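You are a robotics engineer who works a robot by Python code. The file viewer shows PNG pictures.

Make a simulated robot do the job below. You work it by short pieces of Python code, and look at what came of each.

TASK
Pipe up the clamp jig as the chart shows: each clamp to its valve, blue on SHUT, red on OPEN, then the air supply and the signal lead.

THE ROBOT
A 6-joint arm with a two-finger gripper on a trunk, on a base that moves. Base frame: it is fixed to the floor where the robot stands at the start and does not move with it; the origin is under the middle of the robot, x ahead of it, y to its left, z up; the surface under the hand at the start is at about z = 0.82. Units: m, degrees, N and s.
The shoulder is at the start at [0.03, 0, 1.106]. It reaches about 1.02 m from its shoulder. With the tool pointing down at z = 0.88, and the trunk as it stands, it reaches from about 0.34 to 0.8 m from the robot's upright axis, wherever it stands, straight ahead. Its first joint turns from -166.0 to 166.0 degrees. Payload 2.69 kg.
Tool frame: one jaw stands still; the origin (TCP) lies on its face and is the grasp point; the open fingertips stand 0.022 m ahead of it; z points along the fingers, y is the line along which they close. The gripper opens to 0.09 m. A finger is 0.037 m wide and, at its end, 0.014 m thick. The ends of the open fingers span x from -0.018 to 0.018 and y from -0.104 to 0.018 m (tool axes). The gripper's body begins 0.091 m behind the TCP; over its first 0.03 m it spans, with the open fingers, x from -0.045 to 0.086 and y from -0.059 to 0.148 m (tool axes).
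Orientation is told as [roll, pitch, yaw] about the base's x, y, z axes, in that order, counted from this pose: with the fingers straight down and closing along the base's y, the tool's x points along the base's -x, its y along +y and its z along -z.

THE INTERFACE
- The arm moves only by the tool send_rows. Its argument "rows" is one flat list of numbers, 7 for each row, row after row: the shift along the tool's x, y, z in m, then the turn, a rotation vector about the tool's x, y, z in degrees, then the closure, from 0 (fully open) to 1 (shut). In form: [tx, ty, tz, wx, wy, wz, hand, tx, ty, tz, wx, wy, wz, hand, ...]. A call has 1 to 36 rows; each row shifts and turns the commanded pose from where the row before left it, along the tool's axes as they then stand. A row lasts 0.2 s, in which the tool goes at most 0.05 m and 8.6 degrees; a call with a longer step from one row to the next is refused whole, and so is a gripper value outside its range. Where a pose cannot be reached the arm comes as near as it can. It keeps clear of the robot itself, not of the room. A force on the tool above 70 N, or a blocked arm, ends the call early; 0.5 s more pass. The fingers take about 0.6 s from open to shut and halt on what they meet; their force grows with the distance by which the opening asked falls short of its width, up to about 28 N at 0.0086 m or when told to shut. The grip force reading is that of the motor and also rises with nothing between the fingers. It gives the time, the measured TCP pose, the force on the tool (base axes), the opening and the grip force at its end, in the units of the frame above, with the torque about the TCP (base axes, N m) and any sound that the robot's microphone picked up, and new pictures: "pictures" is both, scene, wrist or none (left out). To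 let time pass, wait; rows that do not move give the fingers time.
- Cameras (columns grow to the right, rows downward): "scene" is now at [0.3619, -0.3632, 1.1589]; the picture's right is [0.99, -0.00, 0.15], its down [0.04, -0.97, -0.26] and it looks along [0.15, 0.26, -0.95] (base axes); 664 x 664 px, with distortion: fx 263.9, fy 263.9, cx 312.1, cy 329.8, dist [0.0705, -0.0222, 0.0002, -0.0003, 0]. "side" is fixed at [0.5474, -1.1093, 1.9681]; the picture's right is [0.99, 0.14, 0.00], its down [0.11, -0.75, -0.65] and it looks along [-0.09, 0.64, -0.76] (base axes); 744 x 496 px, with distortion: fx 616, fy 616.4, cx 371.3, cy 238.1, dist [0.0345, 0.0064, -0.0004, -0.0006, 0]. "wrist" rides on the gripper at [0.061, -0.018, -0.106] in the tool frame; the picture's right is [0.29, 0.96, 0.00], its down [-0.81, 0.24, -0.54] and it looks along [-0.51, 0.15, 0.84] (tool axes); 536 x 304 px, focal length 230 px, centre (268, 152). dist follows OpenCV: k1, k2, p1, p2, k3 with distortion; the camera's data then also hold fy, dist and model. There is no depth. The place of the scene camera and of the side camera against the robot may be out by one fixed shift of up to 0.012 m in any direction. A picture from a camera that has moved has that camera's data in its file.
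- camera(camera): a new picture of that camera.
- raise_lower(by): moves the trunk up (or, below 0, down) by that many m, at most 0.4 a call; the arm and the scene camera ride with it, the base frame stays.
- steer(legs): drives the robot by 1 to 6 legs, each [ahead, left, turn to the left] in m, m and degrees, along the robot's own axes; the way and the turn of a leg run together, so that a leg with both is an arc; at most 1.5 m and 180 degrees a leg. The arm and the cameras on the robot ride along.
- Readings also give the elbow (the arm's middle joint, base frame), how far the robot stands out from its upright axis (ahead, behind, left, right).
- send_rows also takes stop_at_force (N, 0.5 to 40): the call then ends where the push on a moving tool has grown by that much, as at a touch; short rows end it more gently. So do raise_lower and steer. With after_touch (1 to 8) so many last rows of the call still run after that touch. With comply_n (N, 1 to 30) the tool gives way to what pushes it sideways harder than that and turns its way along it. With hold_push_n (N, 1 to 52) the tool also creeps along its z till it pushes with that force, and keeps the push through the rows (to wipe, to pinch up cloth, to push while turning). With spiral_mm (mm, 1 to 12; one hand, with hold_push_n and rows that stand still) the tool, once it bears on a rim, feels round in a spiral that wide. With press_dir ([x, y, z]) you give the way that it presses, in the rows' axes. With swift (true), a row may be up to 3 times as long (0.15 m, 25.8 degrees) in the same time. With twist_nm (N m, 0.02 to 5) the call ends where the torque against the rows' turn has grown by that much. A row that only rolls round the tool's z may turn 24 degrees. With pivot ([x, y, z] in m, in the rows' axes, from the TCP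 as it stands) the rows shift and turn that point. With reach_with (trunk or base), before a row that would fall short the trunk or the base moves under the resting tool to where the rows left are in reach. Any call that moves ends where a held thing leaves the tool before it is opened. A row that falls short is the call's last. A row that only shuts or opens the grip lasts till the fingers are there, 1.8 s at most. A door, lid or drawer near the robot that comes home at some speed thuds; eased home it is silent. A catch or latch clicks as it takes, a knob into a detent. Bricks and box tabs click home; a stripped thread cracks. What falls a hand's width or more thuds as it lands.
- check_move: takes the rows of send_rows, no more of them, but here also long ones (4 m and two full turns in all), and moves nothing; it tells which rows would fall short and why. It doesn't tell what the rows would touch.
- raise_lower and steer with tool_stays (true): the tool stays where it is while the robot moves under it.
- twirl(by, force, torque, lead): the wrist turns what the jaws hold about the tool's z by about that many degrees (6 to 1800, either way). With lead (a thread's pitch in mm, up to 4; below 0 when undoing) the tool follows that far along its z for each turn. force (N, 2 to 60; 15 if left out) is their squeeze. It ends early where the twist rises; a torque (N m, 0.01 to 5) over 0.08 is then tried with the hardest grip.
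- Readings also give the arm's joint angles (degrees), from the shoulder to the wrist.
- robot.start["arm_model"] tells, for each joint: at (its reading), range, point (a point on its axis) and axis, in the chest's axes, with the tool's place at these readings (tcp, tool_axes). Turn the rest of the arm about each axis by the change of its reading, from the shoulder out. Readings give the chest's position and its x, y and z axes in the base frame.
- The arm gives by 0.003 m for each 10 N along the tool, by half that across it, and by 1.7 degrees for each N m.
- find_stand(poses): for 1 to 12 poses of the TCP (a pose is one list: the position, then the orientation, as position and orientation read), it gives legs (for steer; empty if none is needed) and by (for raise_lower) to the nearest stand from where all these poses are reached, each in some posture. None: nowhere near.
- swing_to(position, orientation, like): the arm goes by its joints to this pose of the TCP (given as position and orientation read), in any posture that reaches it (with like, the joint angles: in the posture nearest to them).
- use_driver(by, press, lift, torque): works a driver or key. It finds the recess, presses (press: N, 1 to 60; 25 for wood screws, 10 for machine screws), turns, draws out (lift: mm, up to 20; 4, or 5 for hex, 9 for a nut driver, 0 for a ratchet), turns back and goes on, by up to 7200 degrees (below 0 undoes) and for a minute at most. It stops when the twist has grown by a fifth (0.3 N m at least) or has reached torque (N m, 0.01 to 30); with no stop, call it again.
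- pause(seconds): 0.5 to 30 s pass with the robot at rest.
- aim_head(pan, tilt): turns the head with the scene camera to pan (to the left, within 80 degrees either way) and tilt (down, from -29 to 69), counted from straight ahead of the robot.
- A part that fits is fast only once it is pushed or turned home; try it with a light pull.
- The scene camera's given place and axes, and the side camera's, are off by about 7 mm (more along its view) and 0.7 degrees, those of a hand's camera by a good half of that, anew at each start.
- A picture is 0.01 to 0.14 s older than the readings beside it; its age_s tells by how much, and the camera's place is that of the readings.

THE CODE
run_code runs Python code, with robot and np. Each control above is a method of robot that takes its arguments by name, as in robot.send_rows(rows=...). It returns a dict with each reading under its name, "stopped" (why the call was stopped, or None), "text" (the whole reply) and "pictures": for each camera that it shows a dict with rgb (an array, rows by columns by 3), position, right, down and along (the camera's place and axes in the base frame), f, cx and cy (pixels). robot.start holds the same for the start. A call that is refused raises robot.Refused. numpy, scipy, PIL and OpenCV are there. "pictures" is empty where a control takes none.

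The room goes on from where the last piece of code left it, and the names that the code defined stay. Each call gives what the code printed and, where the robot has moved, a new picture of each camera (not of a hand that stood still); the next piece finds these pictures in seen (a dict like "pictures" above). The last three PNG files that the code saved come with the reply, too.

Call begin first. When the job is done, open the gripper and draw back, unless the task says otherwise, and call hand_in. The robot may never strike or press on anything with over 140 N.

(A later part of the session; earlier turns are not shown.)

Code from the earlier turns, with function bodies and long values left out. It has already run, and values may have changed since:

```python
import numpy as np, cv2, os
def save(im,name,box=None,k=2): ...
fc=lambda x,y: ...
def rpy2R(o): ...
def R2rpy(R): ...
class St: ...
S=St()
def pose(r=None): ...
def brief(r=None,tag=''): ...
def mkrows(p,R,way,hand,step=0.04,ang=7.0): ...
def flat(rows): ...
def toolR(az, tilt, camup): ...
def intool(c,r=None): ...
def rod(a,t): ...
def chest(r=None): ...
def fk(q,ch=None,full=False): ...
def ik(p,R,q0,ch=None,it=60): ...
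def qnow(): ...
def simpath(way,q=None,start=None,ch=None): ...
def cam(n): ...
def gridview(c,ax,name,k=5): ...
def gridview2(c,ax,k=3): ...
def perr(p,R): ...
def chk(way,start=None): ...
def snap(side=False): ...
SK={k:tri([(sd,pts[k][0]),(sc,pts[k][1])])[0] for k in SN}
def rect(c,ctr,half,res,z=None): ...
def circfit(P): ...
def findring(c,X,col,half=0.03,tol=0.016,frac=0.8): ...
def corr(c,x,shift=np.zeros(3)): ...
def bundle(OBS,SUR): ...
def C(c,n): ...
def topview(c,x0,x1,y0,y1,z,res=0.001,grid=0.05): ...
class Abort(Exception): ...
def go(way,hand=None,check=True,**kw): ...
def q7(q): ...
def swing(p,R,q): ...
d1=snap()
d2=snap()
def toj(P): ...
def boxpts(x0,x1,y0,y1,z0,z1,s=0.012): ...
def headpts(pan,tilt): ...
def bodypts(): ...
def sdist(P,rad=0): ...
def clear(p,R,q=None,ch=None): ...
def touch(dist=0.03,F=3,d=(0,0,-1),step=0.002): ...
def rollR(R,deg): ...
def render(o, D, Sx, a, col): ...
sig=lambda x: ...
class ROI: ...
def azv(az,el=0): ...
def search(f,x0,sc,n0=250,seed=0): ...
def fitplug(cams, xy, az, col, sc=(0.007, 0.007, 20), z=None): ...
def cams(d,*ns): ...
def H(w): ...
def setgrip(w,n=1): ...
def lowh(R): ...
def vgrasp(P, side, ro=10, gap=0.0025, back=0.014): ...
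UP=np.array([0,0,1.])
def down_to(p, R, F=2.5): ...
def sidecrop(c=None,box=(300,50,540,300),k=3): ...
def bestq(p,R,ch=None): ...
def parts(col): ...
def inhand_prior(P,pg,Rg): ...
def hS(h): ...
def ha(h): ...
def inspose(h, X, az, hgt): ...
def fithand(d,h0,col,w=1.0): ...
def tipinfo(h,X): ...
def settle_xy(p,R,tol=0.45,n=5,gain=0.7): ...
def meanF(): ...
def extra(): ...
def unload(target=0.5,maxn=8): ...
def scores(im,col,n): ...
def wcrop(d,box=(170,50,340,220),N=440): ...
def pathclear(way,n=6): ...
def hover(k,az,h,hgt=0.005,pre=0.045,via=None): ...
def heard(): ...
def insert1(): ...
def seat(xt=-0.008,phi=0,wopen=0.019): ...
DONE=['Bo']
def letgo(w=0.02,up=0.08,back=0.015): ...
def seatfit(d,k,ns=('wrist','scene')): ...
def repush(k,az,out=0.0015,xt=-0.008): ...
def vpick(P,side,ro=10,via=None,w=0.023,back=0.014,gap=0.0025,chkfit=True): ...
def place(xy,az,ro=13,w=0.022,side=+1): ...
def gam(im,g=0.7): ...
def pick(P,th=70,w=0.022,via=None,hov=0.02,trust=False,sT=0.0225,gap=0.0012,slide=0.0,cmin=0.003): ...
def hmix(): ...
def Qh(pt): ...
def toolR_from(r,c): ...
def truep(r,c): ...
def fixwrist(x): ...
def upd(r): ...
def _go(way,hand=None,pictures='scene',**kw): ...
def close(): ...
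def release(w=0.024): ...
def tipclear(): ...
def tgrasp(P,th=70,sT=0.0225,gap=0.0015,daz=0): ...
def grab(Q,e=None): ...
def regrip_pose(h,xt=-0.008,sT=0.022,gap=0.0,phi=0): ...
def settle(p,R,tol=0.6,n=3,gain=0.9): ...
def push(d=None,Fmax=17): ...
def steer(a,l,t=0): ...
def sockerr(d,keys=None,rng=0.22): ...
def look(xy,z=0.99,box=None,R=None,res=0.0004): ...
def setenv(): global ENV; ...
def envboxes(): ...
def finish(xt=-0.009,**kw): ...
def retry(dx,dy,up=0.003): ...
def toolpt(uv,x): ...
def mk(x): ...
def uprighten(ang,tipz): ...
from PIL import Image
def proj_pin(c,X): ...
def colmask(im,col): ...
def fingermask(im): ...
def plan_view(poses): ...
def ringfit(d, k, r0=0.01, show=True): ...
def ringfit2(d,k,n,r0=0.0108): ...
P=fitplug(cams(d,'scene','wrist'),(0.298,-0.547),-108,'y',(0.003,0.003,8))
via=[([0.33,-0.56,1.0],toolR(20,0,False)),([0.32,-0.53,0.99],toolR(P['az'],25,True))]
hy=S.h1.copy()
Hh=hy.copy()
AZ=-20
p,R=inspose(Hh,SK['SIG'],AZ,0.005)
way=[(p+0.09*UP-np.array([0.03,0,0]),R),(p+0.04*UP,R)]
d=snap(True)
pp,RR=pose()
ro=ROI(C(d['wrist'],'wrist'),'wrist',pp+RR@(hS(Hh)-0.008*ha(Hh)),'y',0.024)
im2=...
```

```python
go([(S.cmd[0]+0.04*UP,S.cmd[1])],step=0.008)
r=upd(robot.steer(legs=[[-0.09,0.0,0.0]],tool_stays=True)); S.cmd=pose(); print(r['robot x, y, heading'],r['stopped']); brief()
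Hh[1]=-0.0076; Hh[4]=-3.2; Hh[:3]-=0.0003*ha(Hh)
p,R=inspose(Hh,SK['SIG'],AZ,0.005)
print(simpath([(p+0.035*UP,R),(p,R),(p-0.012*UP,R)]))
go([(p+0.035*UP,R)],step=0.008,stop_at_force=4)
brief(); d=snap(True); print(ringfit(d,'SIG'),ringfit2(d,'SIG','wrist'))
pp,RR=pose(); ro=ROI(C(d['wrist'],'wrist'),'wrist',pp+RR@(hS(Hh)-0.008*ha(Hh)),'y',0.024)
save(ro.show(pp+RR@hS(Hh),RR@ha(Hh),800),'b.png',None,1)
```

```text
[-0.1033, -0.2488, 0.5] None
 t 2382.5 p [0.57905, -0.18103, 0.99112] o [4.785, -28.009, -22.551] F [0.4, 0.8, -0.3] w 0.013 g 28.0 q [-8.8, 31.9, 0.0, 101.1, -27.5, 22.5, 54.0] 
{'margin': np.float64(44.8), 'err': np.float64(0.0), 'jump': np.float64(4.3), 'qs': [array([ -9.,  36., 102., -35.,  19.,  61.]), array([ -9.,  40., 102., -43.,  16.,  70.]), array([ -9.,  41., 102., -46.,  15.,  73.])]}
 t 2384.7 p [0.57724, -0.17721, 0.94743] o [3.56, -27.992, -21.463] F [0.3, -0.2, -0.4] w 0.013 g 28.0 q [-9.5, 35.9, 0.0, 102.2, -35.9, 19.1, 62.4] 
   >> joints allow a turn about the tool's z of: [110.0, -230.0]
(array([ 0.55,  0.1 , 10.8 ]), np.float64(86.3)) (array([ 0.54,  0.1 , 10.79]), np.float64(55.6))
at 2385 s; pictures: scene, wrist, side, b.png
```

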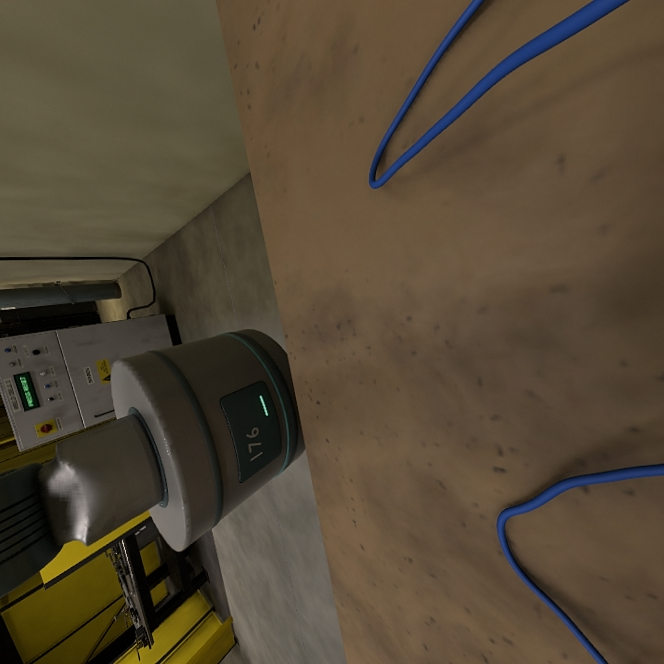

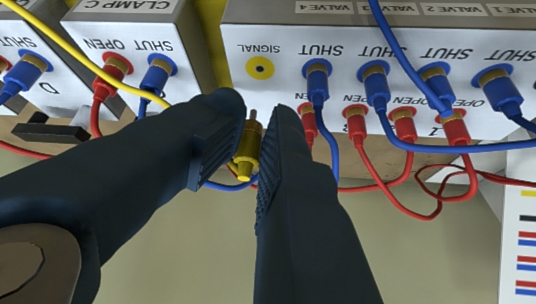

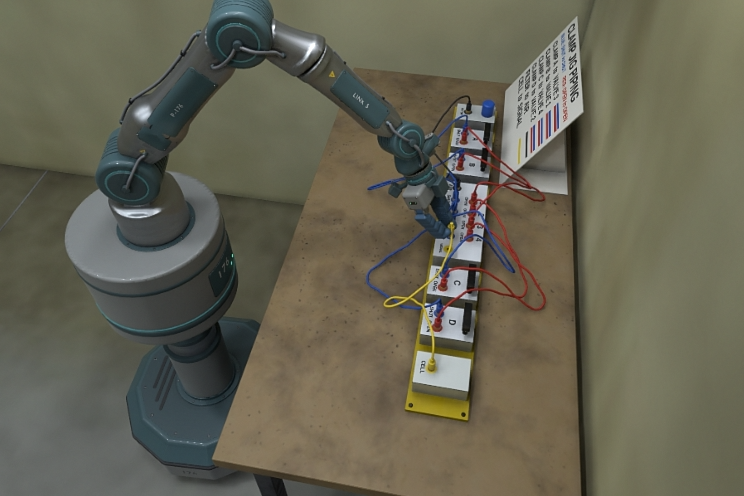

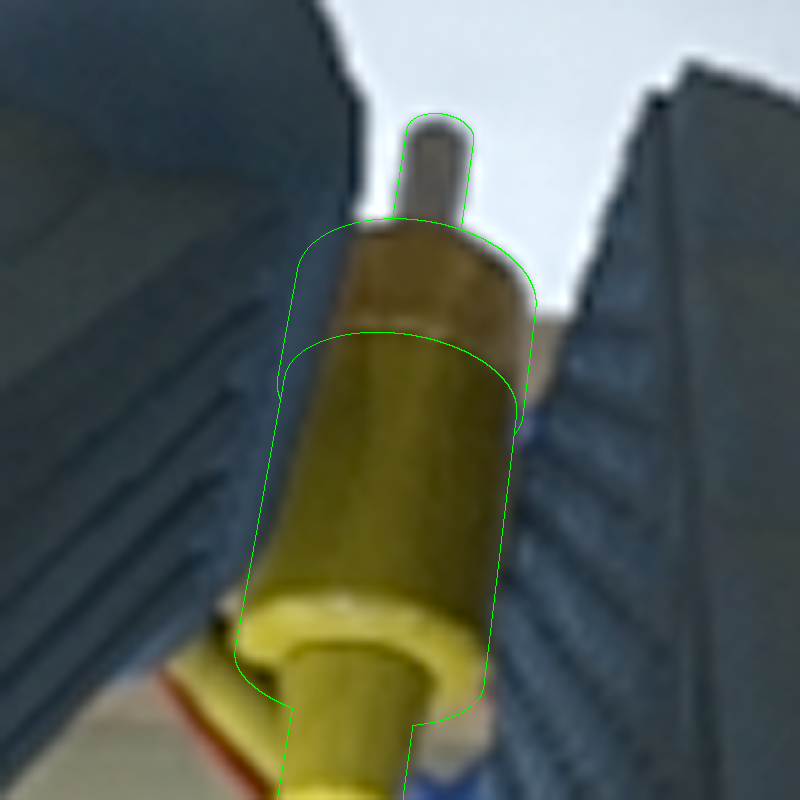

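```python
hover('SIG',AZ,Hh,pre=0.025)
d=retry(0.55,0.1,up=-0.003)
pp,RR=pose(); ro=ROI(C(d['wrist'],'wrist'),'wrist',pp+RR@(hS(Hh)+0.008*ha(Hh)),'y',0.018)
im=ro.show(pp+RR@hS(Hh),RR@ha(Hh),700)
im2=cv2.remap(d['wrist']['rgb'],cv2.resize(ro.U,(700,700)).astype('f4'),cv2.resize(ro.V,(700,700)).astype('f4'),cv2.INTER_CUBIC)
save(np.hstack([im,im2]),'b.png',None,1)
```

```text
clear (0.0109, 'plugs4') (0.0717, 'plugs4')
{'wrist': [], 'scene': []}
tip [ 0.5 -0.2  4. ] [ 0.35  0.2  -0.21] [-9.4, 39.5, 0.0, 102.6, -44.0, 15.9, 70.9]
retry at [0.5 0.1 1.2] [0.   0.06 0.09]
at 2394 s; pictures: scene, wrist, side, a.png, b.png
```

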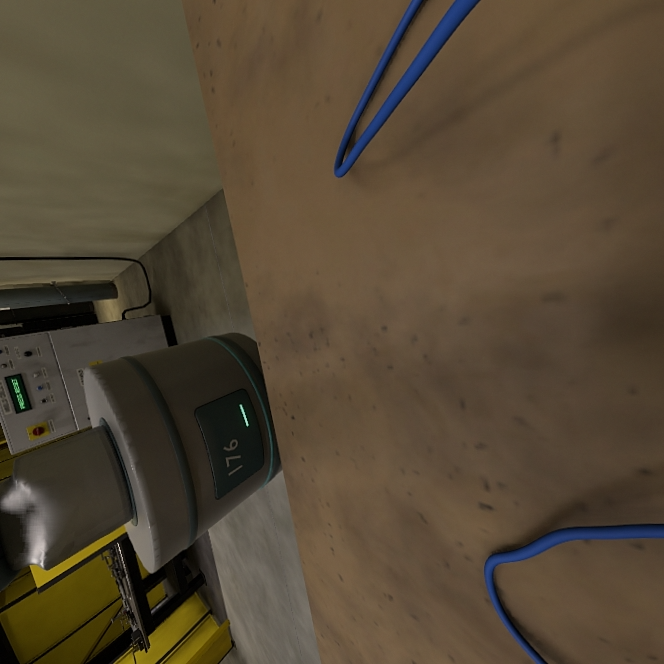

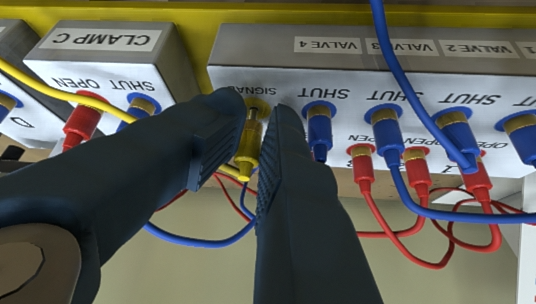

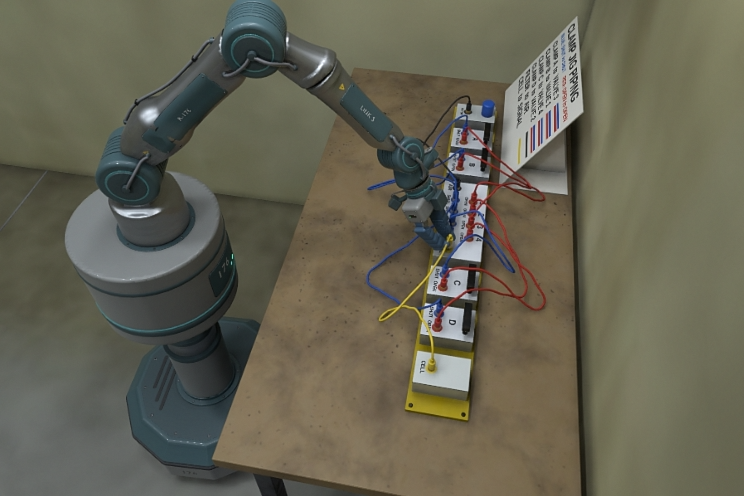

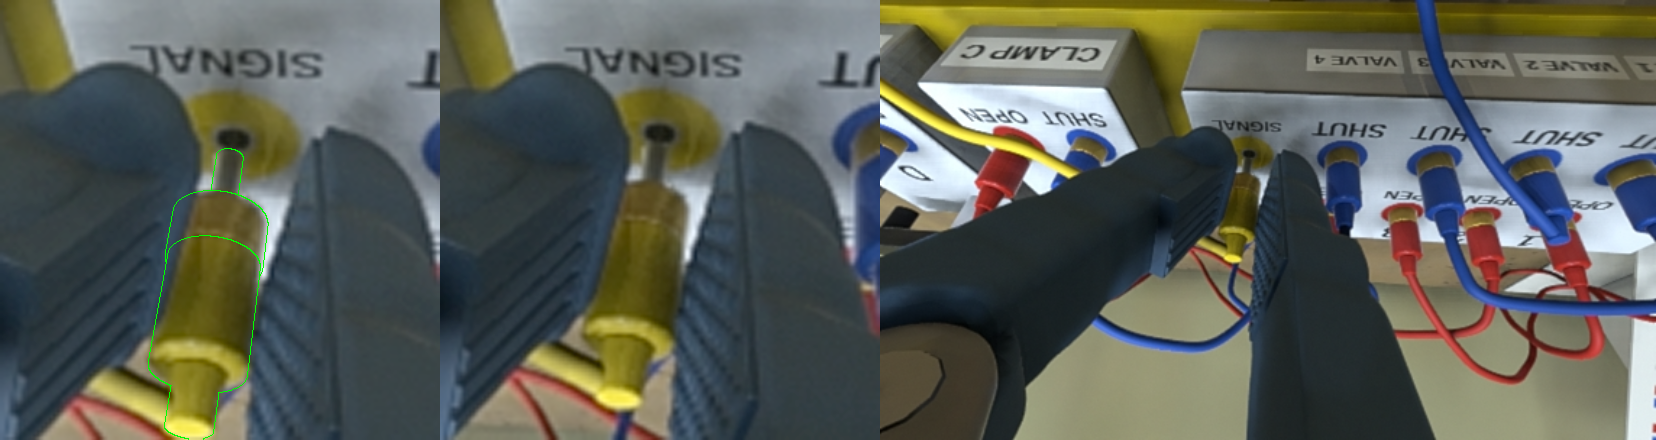

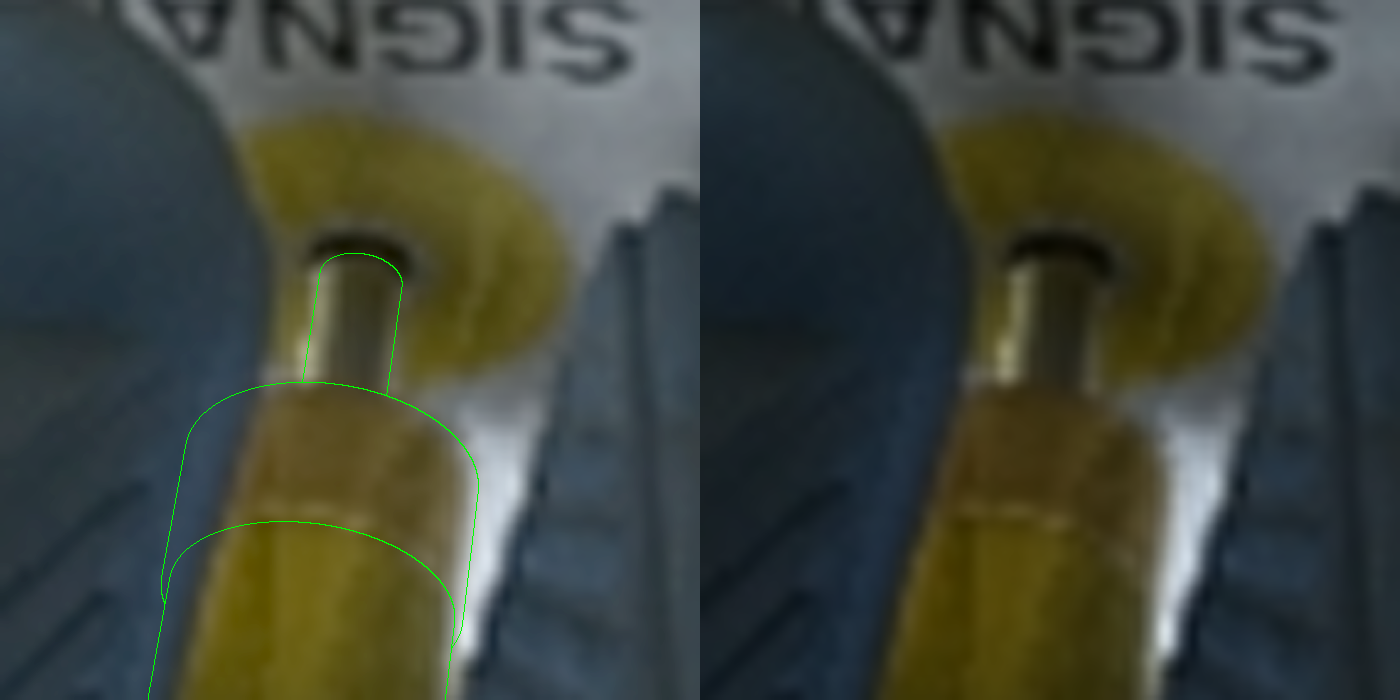

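```python
ok=insert1(); print(ok); brief()
d=snap(True); save(d['wrist']['rgb'],'a.png',None,2.5); save(d['side']['rgb'],'b.png',(370,190,520,340),6)
```

```text
in [-0.3 -0.1 -7.2] [-1.48 -1.64  8.57] tipclear 1.4 -0.6/-0.1 -1.4/0.9 -2.1/1.8 -3.4/3.4 -5.5/2.9 -6.3/6.0 -6.6/6.6 -7.2/8.6
True
 t 2399.1 p [0.57719, -0.17764, 0.89924] o [3.4, -28.27, -21.521] F [-2.0, -2.1, 9.1] w 0.0128 g 27.8 q [-9.6, 40.8, 0.0, 102.6, -48.7, 15.2, 75.8] 
   >> mean force: [-1.48, -1.64, 8.57] | joints allow a turn about the tool's z of: [100.0, -250.0]
at 2400 s; pictures: scene, wrist, side, a.png, b.png
```

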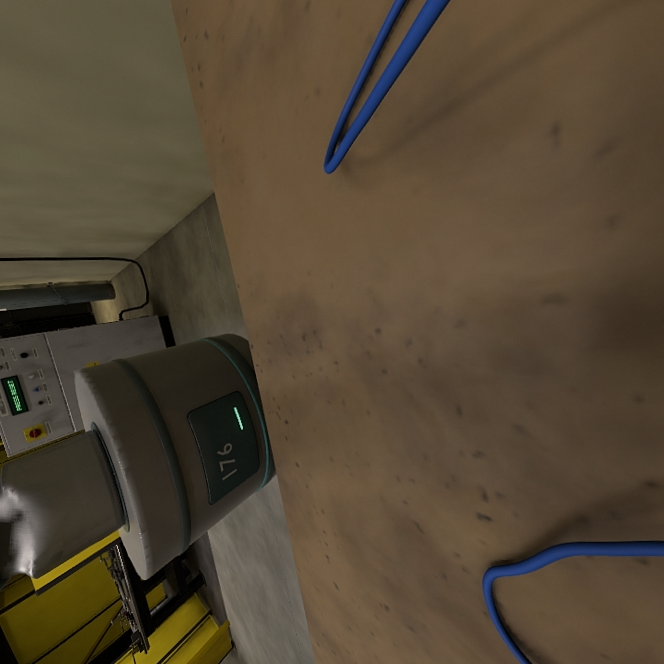

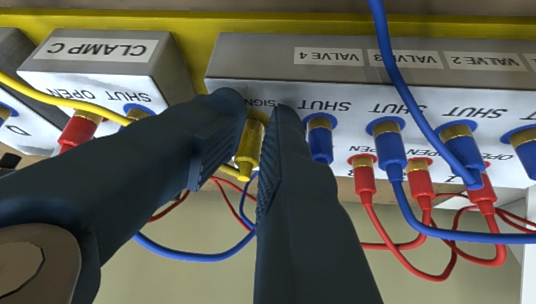

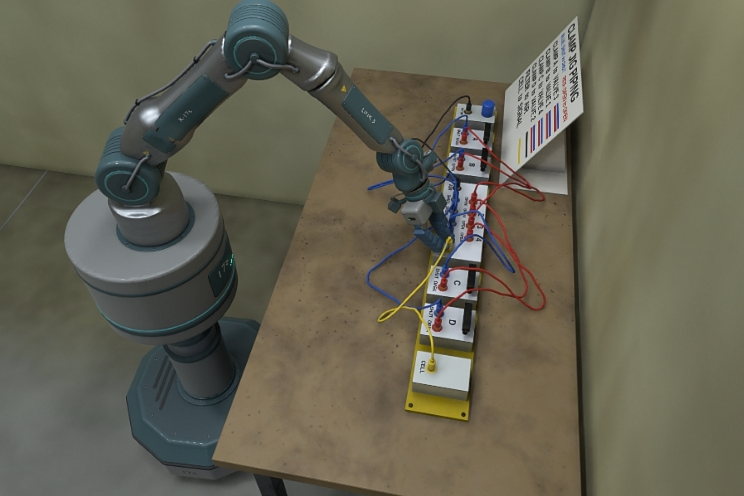

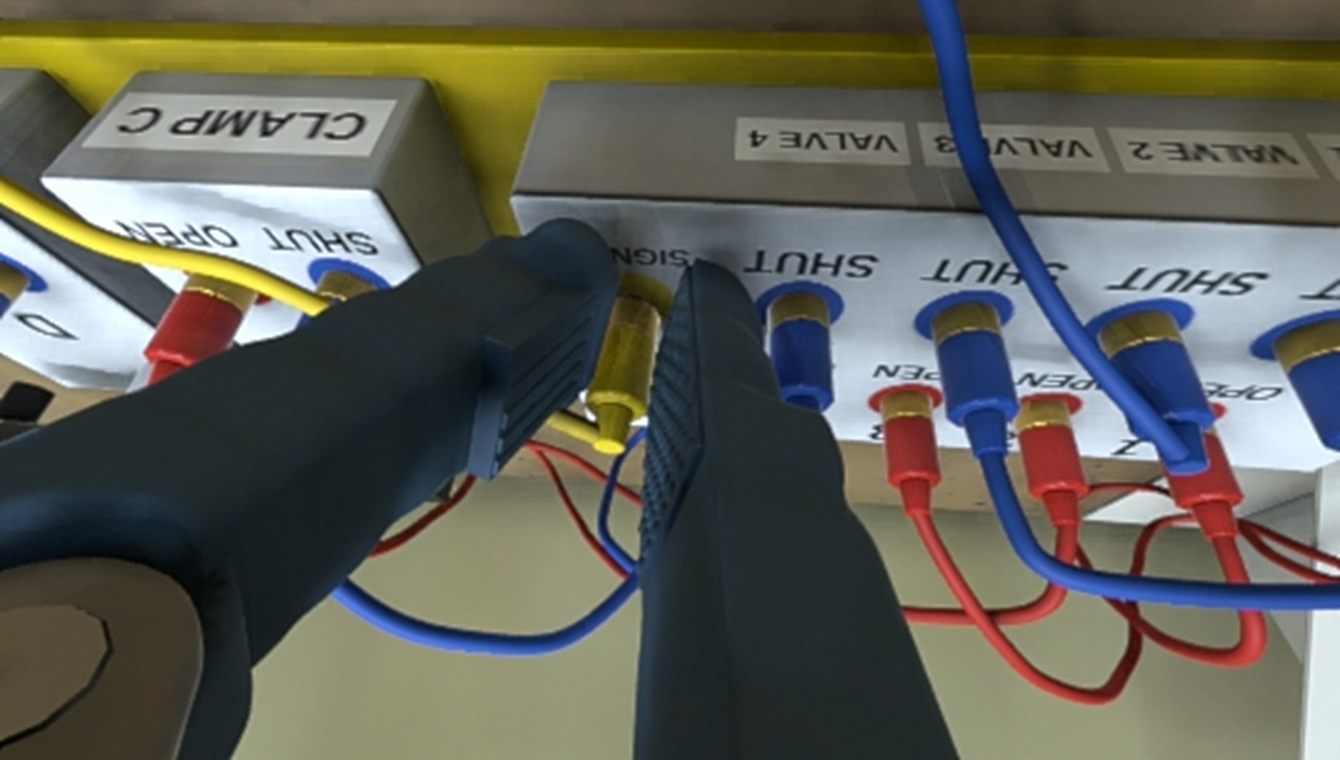

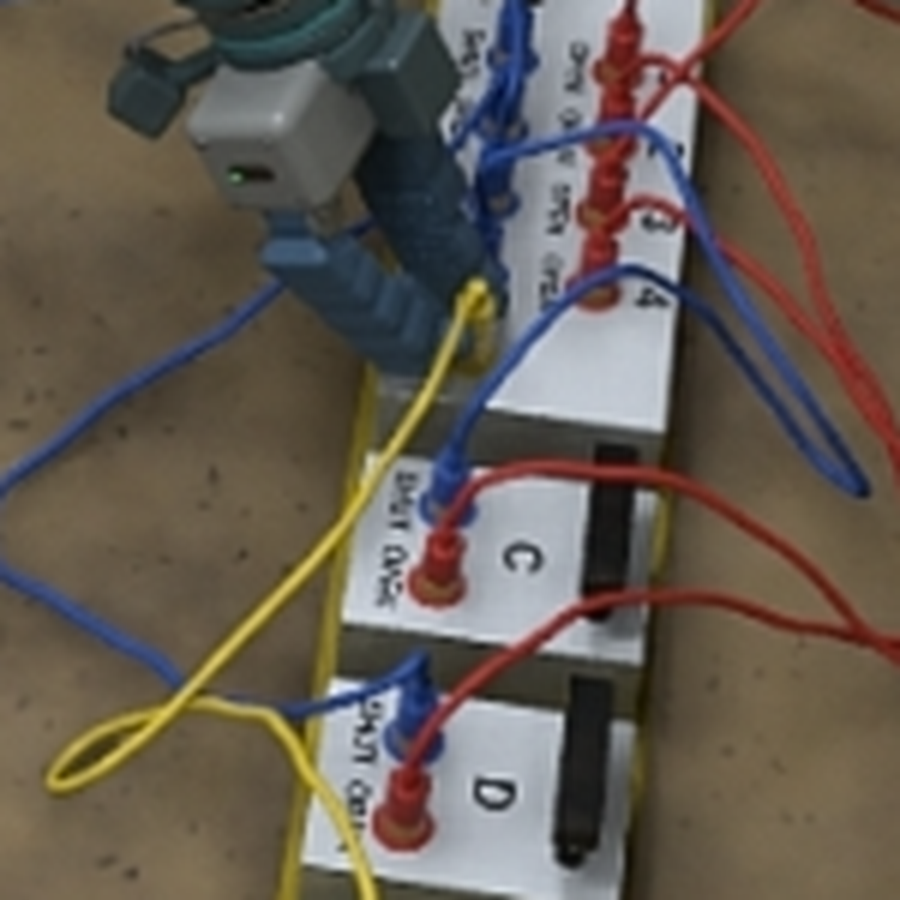

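```python
ok=seat(xt=-0.0095); print(ok); brief()
```

```text
regrip [ 0.1  0.4 -6.6] [0.47 1.13 0.55] 0.0131 28.5
['heard: snap'] [ -0.    0.3 -10.8]
push [  0.    0.4 -11.6] [-4.7   1.18 20.72] tipclear 5.9 -6.6/5.5 -6.9/8.8 -7.4/11.6 -10.8/10.2 -11.5/12.2 -11.5/16.6 -11.6/20.7
eased [-1.13  0.98  3.84] [ -0.    0.4 -11.5] []
True
 t 2416.3 p [0.58373, -0.17924, 0.89996] o [0.139, -0.173, -19.828] F [0.1, 1.4, 3.8] w 0.0131 g 27.7 q [-5.2, 50.2, 0.0, 77.1, 0.1, 52.4, 25.6] 
   >> mean force: [-0.3, 1.39, 3.62] | joints allow a turn about the tool's z of: [140.0, -190.0]
at 2416 s; pictures: scene, wrist, side, a.png
```

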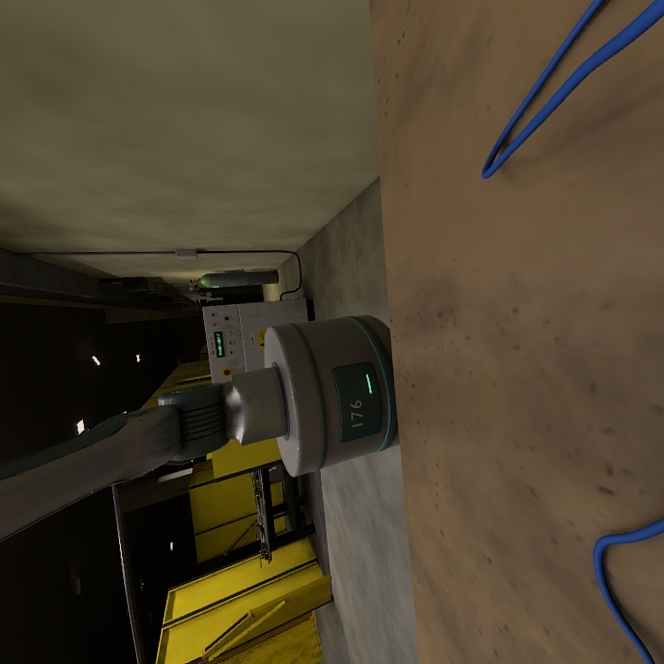

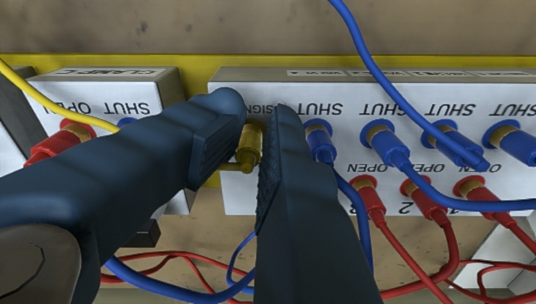

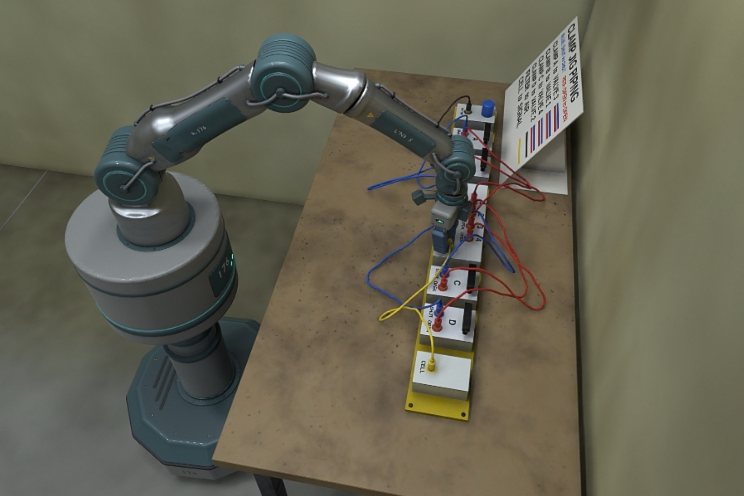

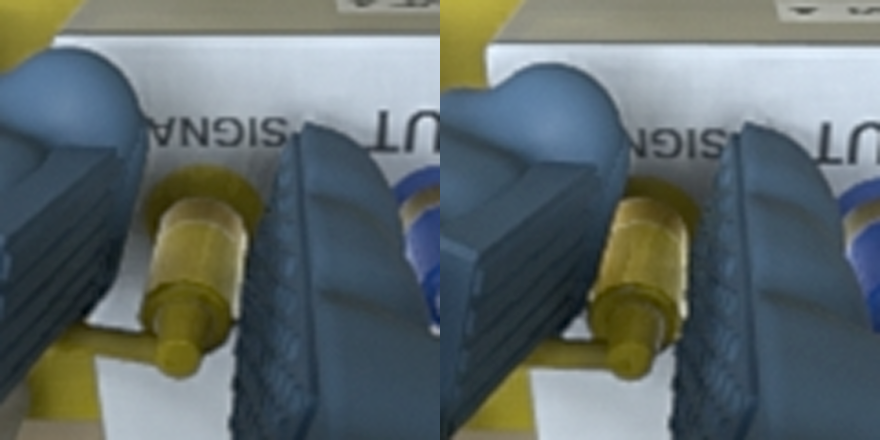

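```python
release(0.02); p,R=S.cmd; p=p+0.0012*R[:,1]
go([(p,R),(p+0.005*R[:,0]+0.004*UP,R),(p+0.008*R[:,0]+0.04*UP,R)],step=0.006,stop_at_force=5); brief()
if not S.r['stopped']:
    go([(p+0.02*R[:,0]+0.14*UP,R)],step=0.015); DONE.append('SIG'); setenv(); print(DONE,len(DONE),heard())
    go([([0.42,-0.20,1.06],toolR(0,0,False))])
    upd(robot.aim_head(pan=-55,tilt=10))
brief(); d=snap(True)
save(d['side']['rgb'],'a.png',(330,70,570,430),3)
```

```text
t 2420.9 p [0.57596, -0.17492, 0.93928] o [0.175, -0.154, -19.804] F [-0.2, -0.5, -0.8] w 0.0204 g 0.0 q [-5.7, 46.1, 0.0, 78.2, 0.1, 55.3, 26.0] 
   >> joints allow a turn about the tool's z of: [140.0, -190.0]
['Bo', 'o1', 's1', 'Bs', 'o2', 'Do', 'Ao', 'o3', 'o4', 'Co', 'Ds', 's2', 's3', 'As', 's4', 'Cs', 'FIL', 'AIR', 'CELL', 'SIG'] 20 []
 t 2426.4 p [0.4207, -0.19859, 1.0592] o [0.003, 0.192, 0.072] F [-0.3, -0.5, 0.5] w 0.0204 g 0.1 q [-4.9, 18.5, 0.0, 106.0, 0.0, 55.6, 5.4]
at 2427 s; pictures: scene, wrist, side, a.png
```

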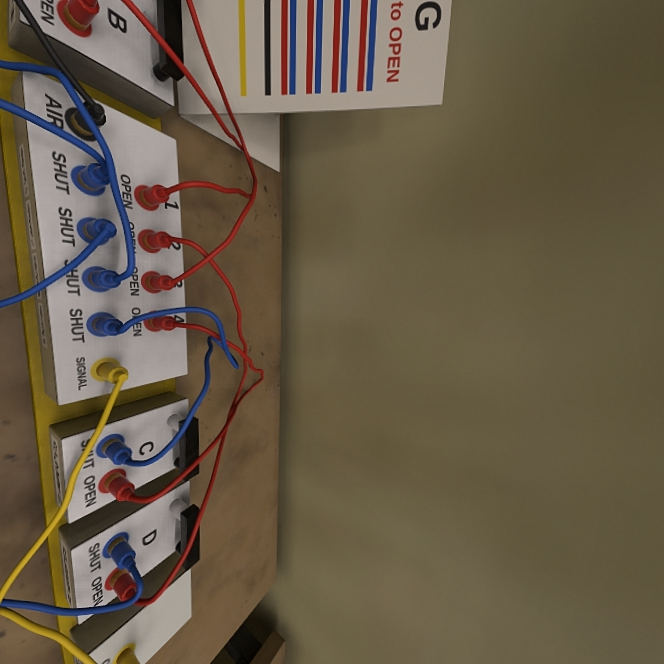

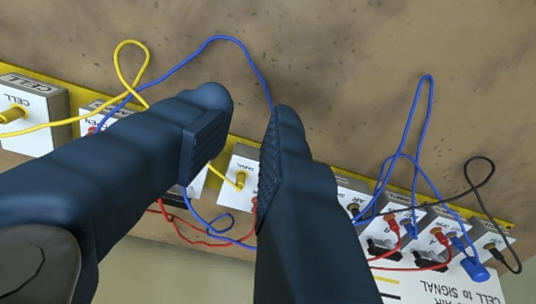

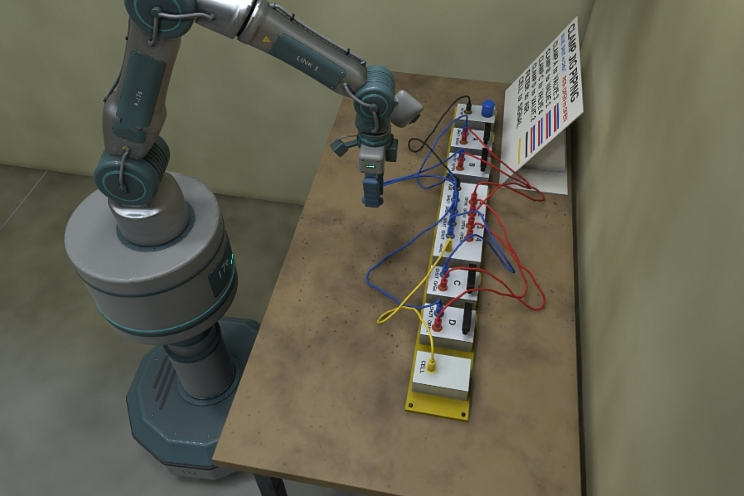

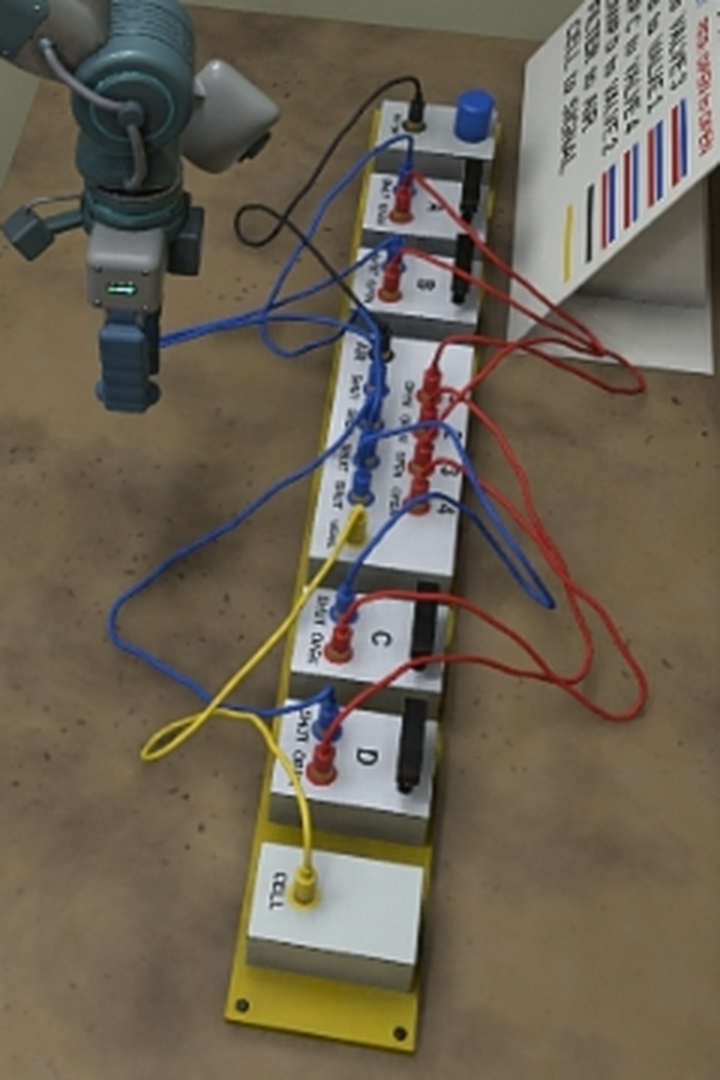

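```python
go([([0.385,-0.14,1.0],toolR(0,0,False)),([0.385,-0.14,0.87],toolR(0,0,False))],stop_at_force=3)
dV=snap(True); brief()
ims=[seatfit(dV,k,('scene',)) for k in ('AIR','s1','s2','s3','s4','SIG','o1','o2','o3','o4')]
save(np.vstack([np.hstack(ims[:5]),np.hstack(ims[5:])]),'a.png',None,1)
go([([0.385,-0.14,1.0],toolR(0,0,False)),([0.35,-0.30,1.02],toolR(0,0,False)),([0.35,-0.47,1.0],toolR(0,0,False)),([0.36,-0.48,0.87],toolR(0,0,False))],stop_at_force=None) if False else None
save(gam(dV['scene']['rgb']) if callable(gam) else dV['scene']['rgb'],'b.png',(150,60,450,600),2)
```

```text
t 2436.6 p [0.38408, -0.13932, 0.86964] o [-0.02, 0.197, 0.069] F [-0.8, 0.0, -0.3] w 0.0204 g 0.1 q [-12.5, 33.8, 0.0, 118.0, 0.0, 28.2, 13.0] 
   >> mean force: [0.19, -0.25, 0.35] | joints allow a turn about the tool's z of: [160.0, -180.0]
AIR [('scene', array([-0.4,  0.3,  1.1]))]
s1 [('scene', array([ 0.3,  0.1, -0.1]))]
s2 [('scene', array([ 0.2, -0.5,  1.1]))]
s3 [('scene', array([0.4, 0.2, 0.6]))]
s4 [('scene', array([ 0.2, -0.3,  0.7]))]
SIG [('scene', array([-0.4, -0. , -1.2]))]
o1 [('scene', array([0.2, 0. , 0.6]))]
o2 [('scene', array([ 0.3, -0.1,  1.3]))]
o3 [('scene', array([-0. ,  0. ,  0.3]))]
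o4 [('scene', array([0.1, 0.1, 0.7]))]
at 2437 s; pictures: scene, wrist, side, a.png, b.png
```

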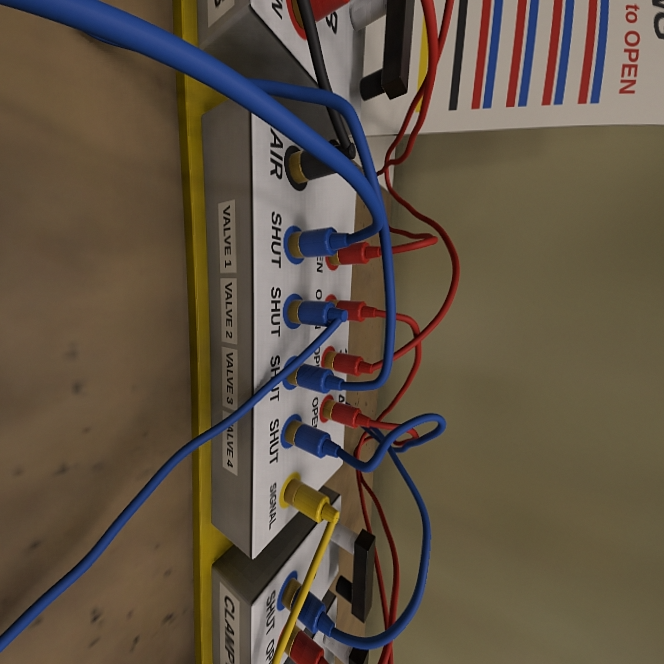

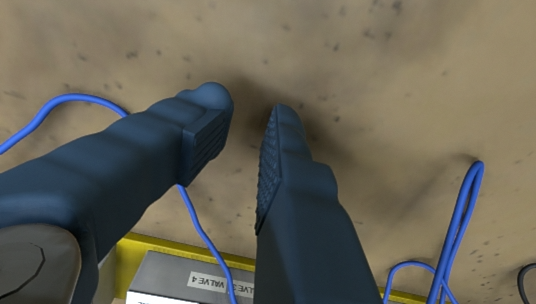

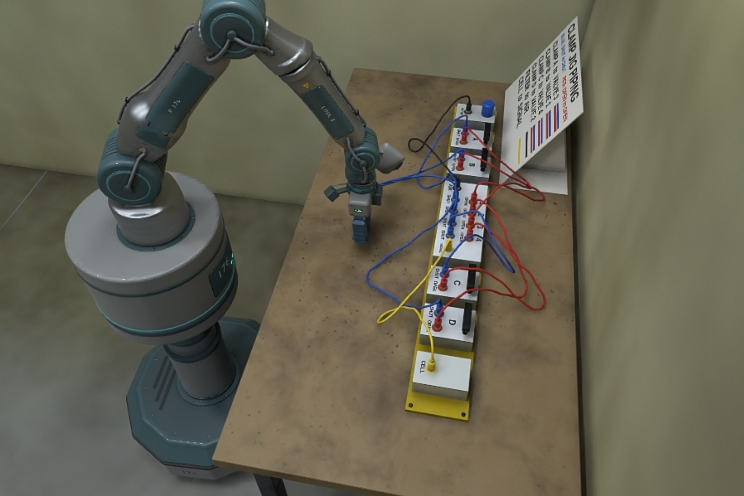

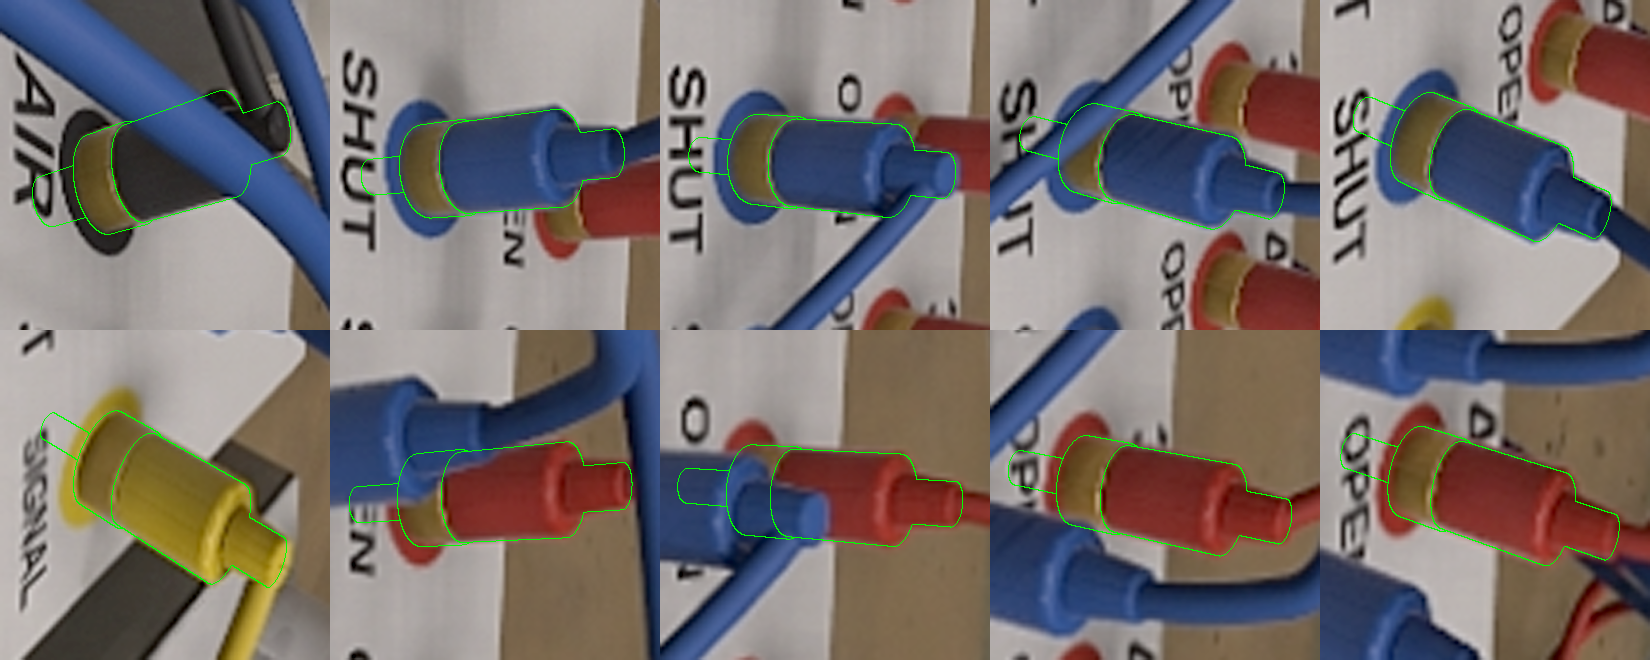

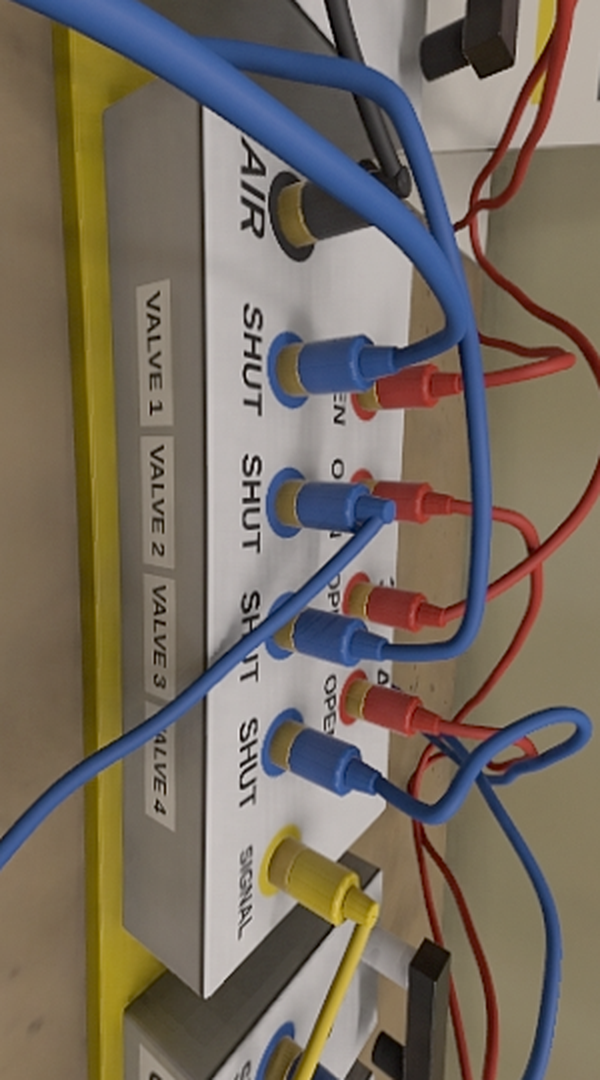

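```python
go([([0.385,-0.14,1.0],toolR(0,0,False)),([0.36,-0.30,1.02],toolR(0,0,False)),([0.36,-0.45,1.0],toolR(0,0,False))])
go([([0.36,-0.45,0.87],toolR(0,0,False))],stop_at_force=3)
dW=snap(True); brief()
ims=[seatfit(dW,k,('scene',)) for k in ('Cs','Co','Ds','Do','CELL')]
save(np.hstack(ims),'a.png',None,1)
save(gam(dW['scene']['rgb']),'b.png',(150,60,450,600),2)
```

```text
t 2446.4 p [0.35907, -0.4488, 0.86886] o [0.065, -0.014, 0.088] F [-0.3, 0.6, -0.1] w 0.0204 g 0.1 q [25.5, 34.5, 0.0, 116.7, 0.1, 28.6, -25.2] 
   >> mean force: [-0.38, 0.15, 0.13] | joints allow a turn about the tool's z of: [190.0, -140.0]
Cs [('scene', array([ 0.6, -0.4,  1.1]))]
Co [('scene', array([ 0.4, -0.5,  1. ]))]
Ds [('scene', array([0.2, 0.1, 0.9]))]
Do [('scene', array([0.1, 0.2, 0.9]))]
CELL [('scene', array([-0.3,  0. , -0.9]))]
at 2446 s; pictures: scene, wrist, side, a.png, b.png
```

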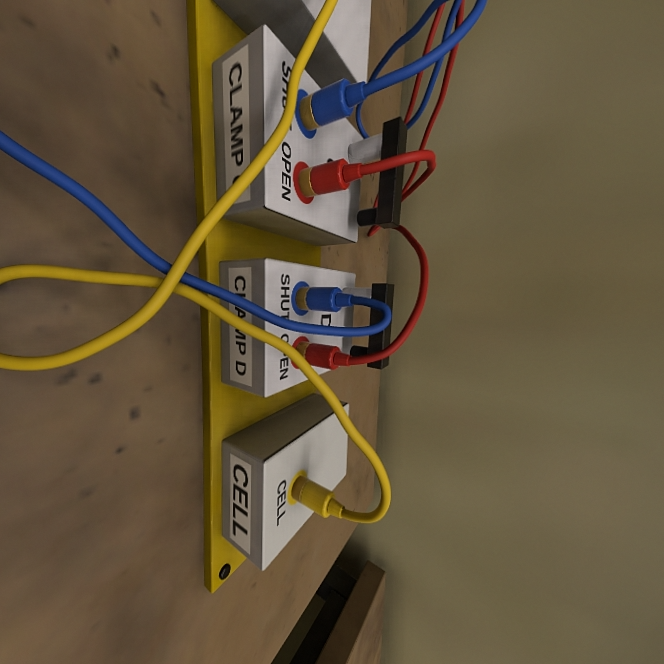

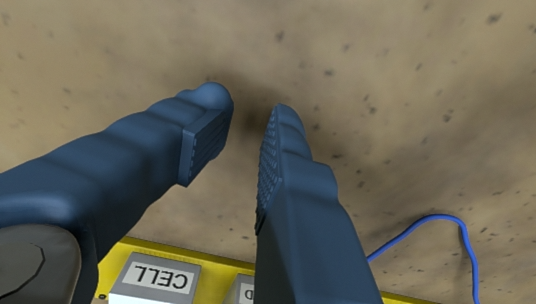

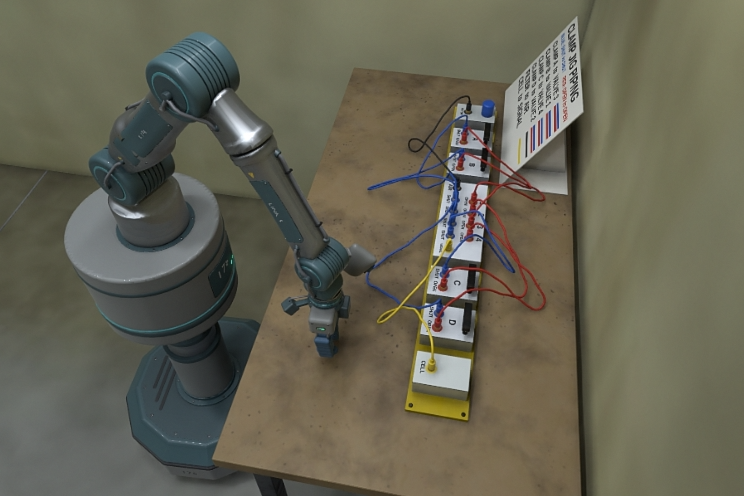

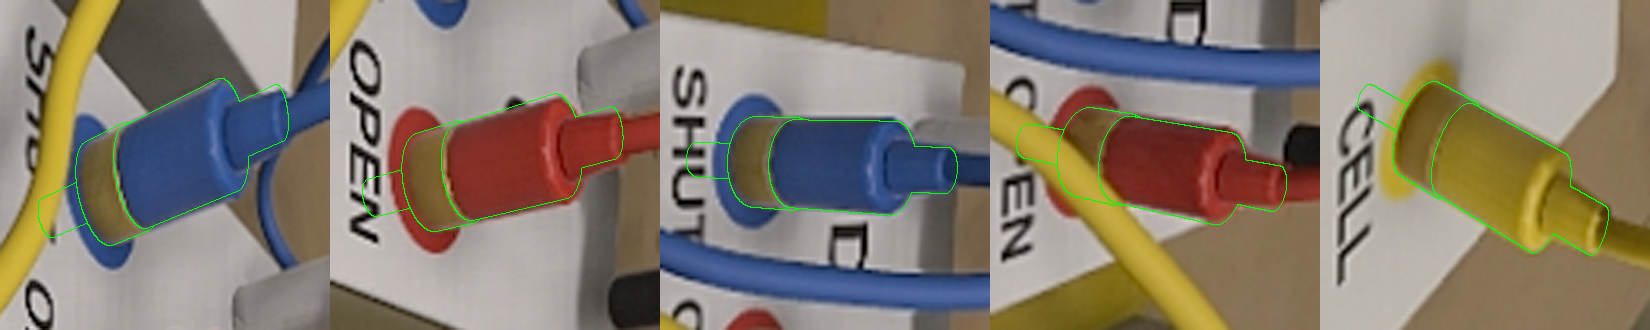

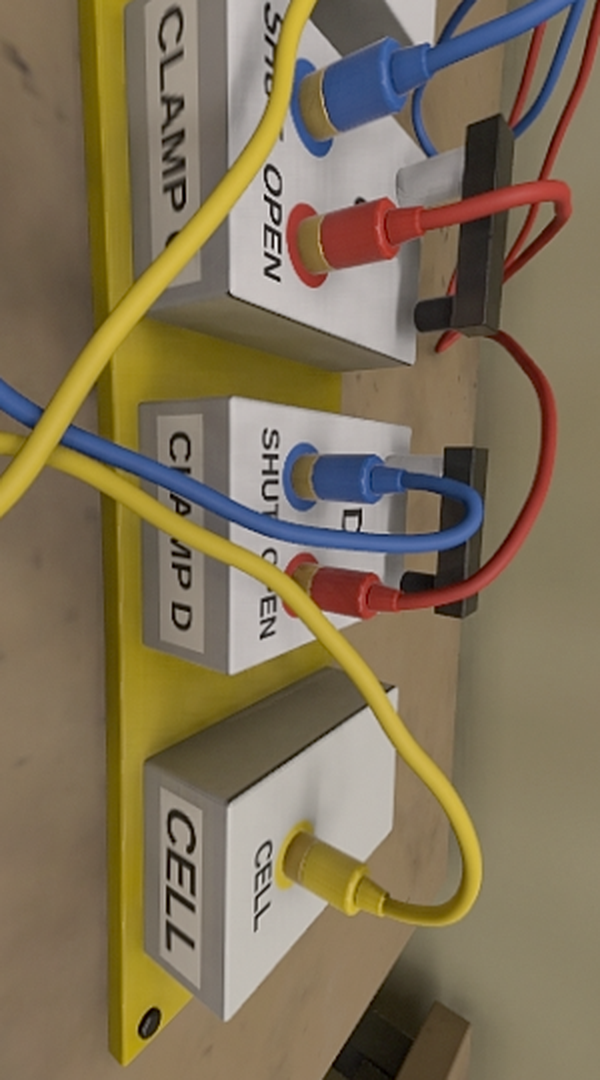

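```python
go([([0.36,-0.45,1.05],toolR(0,0,False))])
upd(robot.aim_head(pan=0,tilt=5))
way=[([0.50,-0.42,1.12],toolR(0,0,False)),([0.66,-0.40,1.12],toolR(0,0,False))]
print(simpath(way),pathclear(way)); go(way)
d1=snap(True); save(gam(d1['scene']['rgb']),'a.png',(130,0,560,500),2.2)
way=[([0.66,-0.10,1.12],toolR(0,0,False))]
print(simpath(way),pathclear(way)); go(way)
d2=snap(True); save(gam(d2['scene']['rgb']),'b.png',(60,0,560,500),2.2)
brief()
```

```text
{'margin': np.float64(13.7), 'err': np.float64(0.0126), 'jump': np.float64(12.6), 'qs': [array([ 18.,  30.,  79.,   0.,  71., -17.]), array([ 13.,  64.,  16.,   0., 100., -12.])]} (0.16, 'barD')
Traceback (most recent call last):
  File "code239", line 4, in <module>
    print(simpath(way),pathclear(way)); go(way)
                                        ~~^^^^^
  File "code16", line 7, in go
    if 'every row is in reach' not in t: raise Abort(t)
                                         ^^^^^^^^^^^^^^
Abort: would fall short: row 2 (row 2: the arm is stretched; short by 0.009 m and 0.0 degrees; the last pose is in reach with the trunk moved by 0.05 m; with reach_with the robot looks for a place from which the rows are in reach)
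at 2450 s; pictures: scene, wrist, side
```

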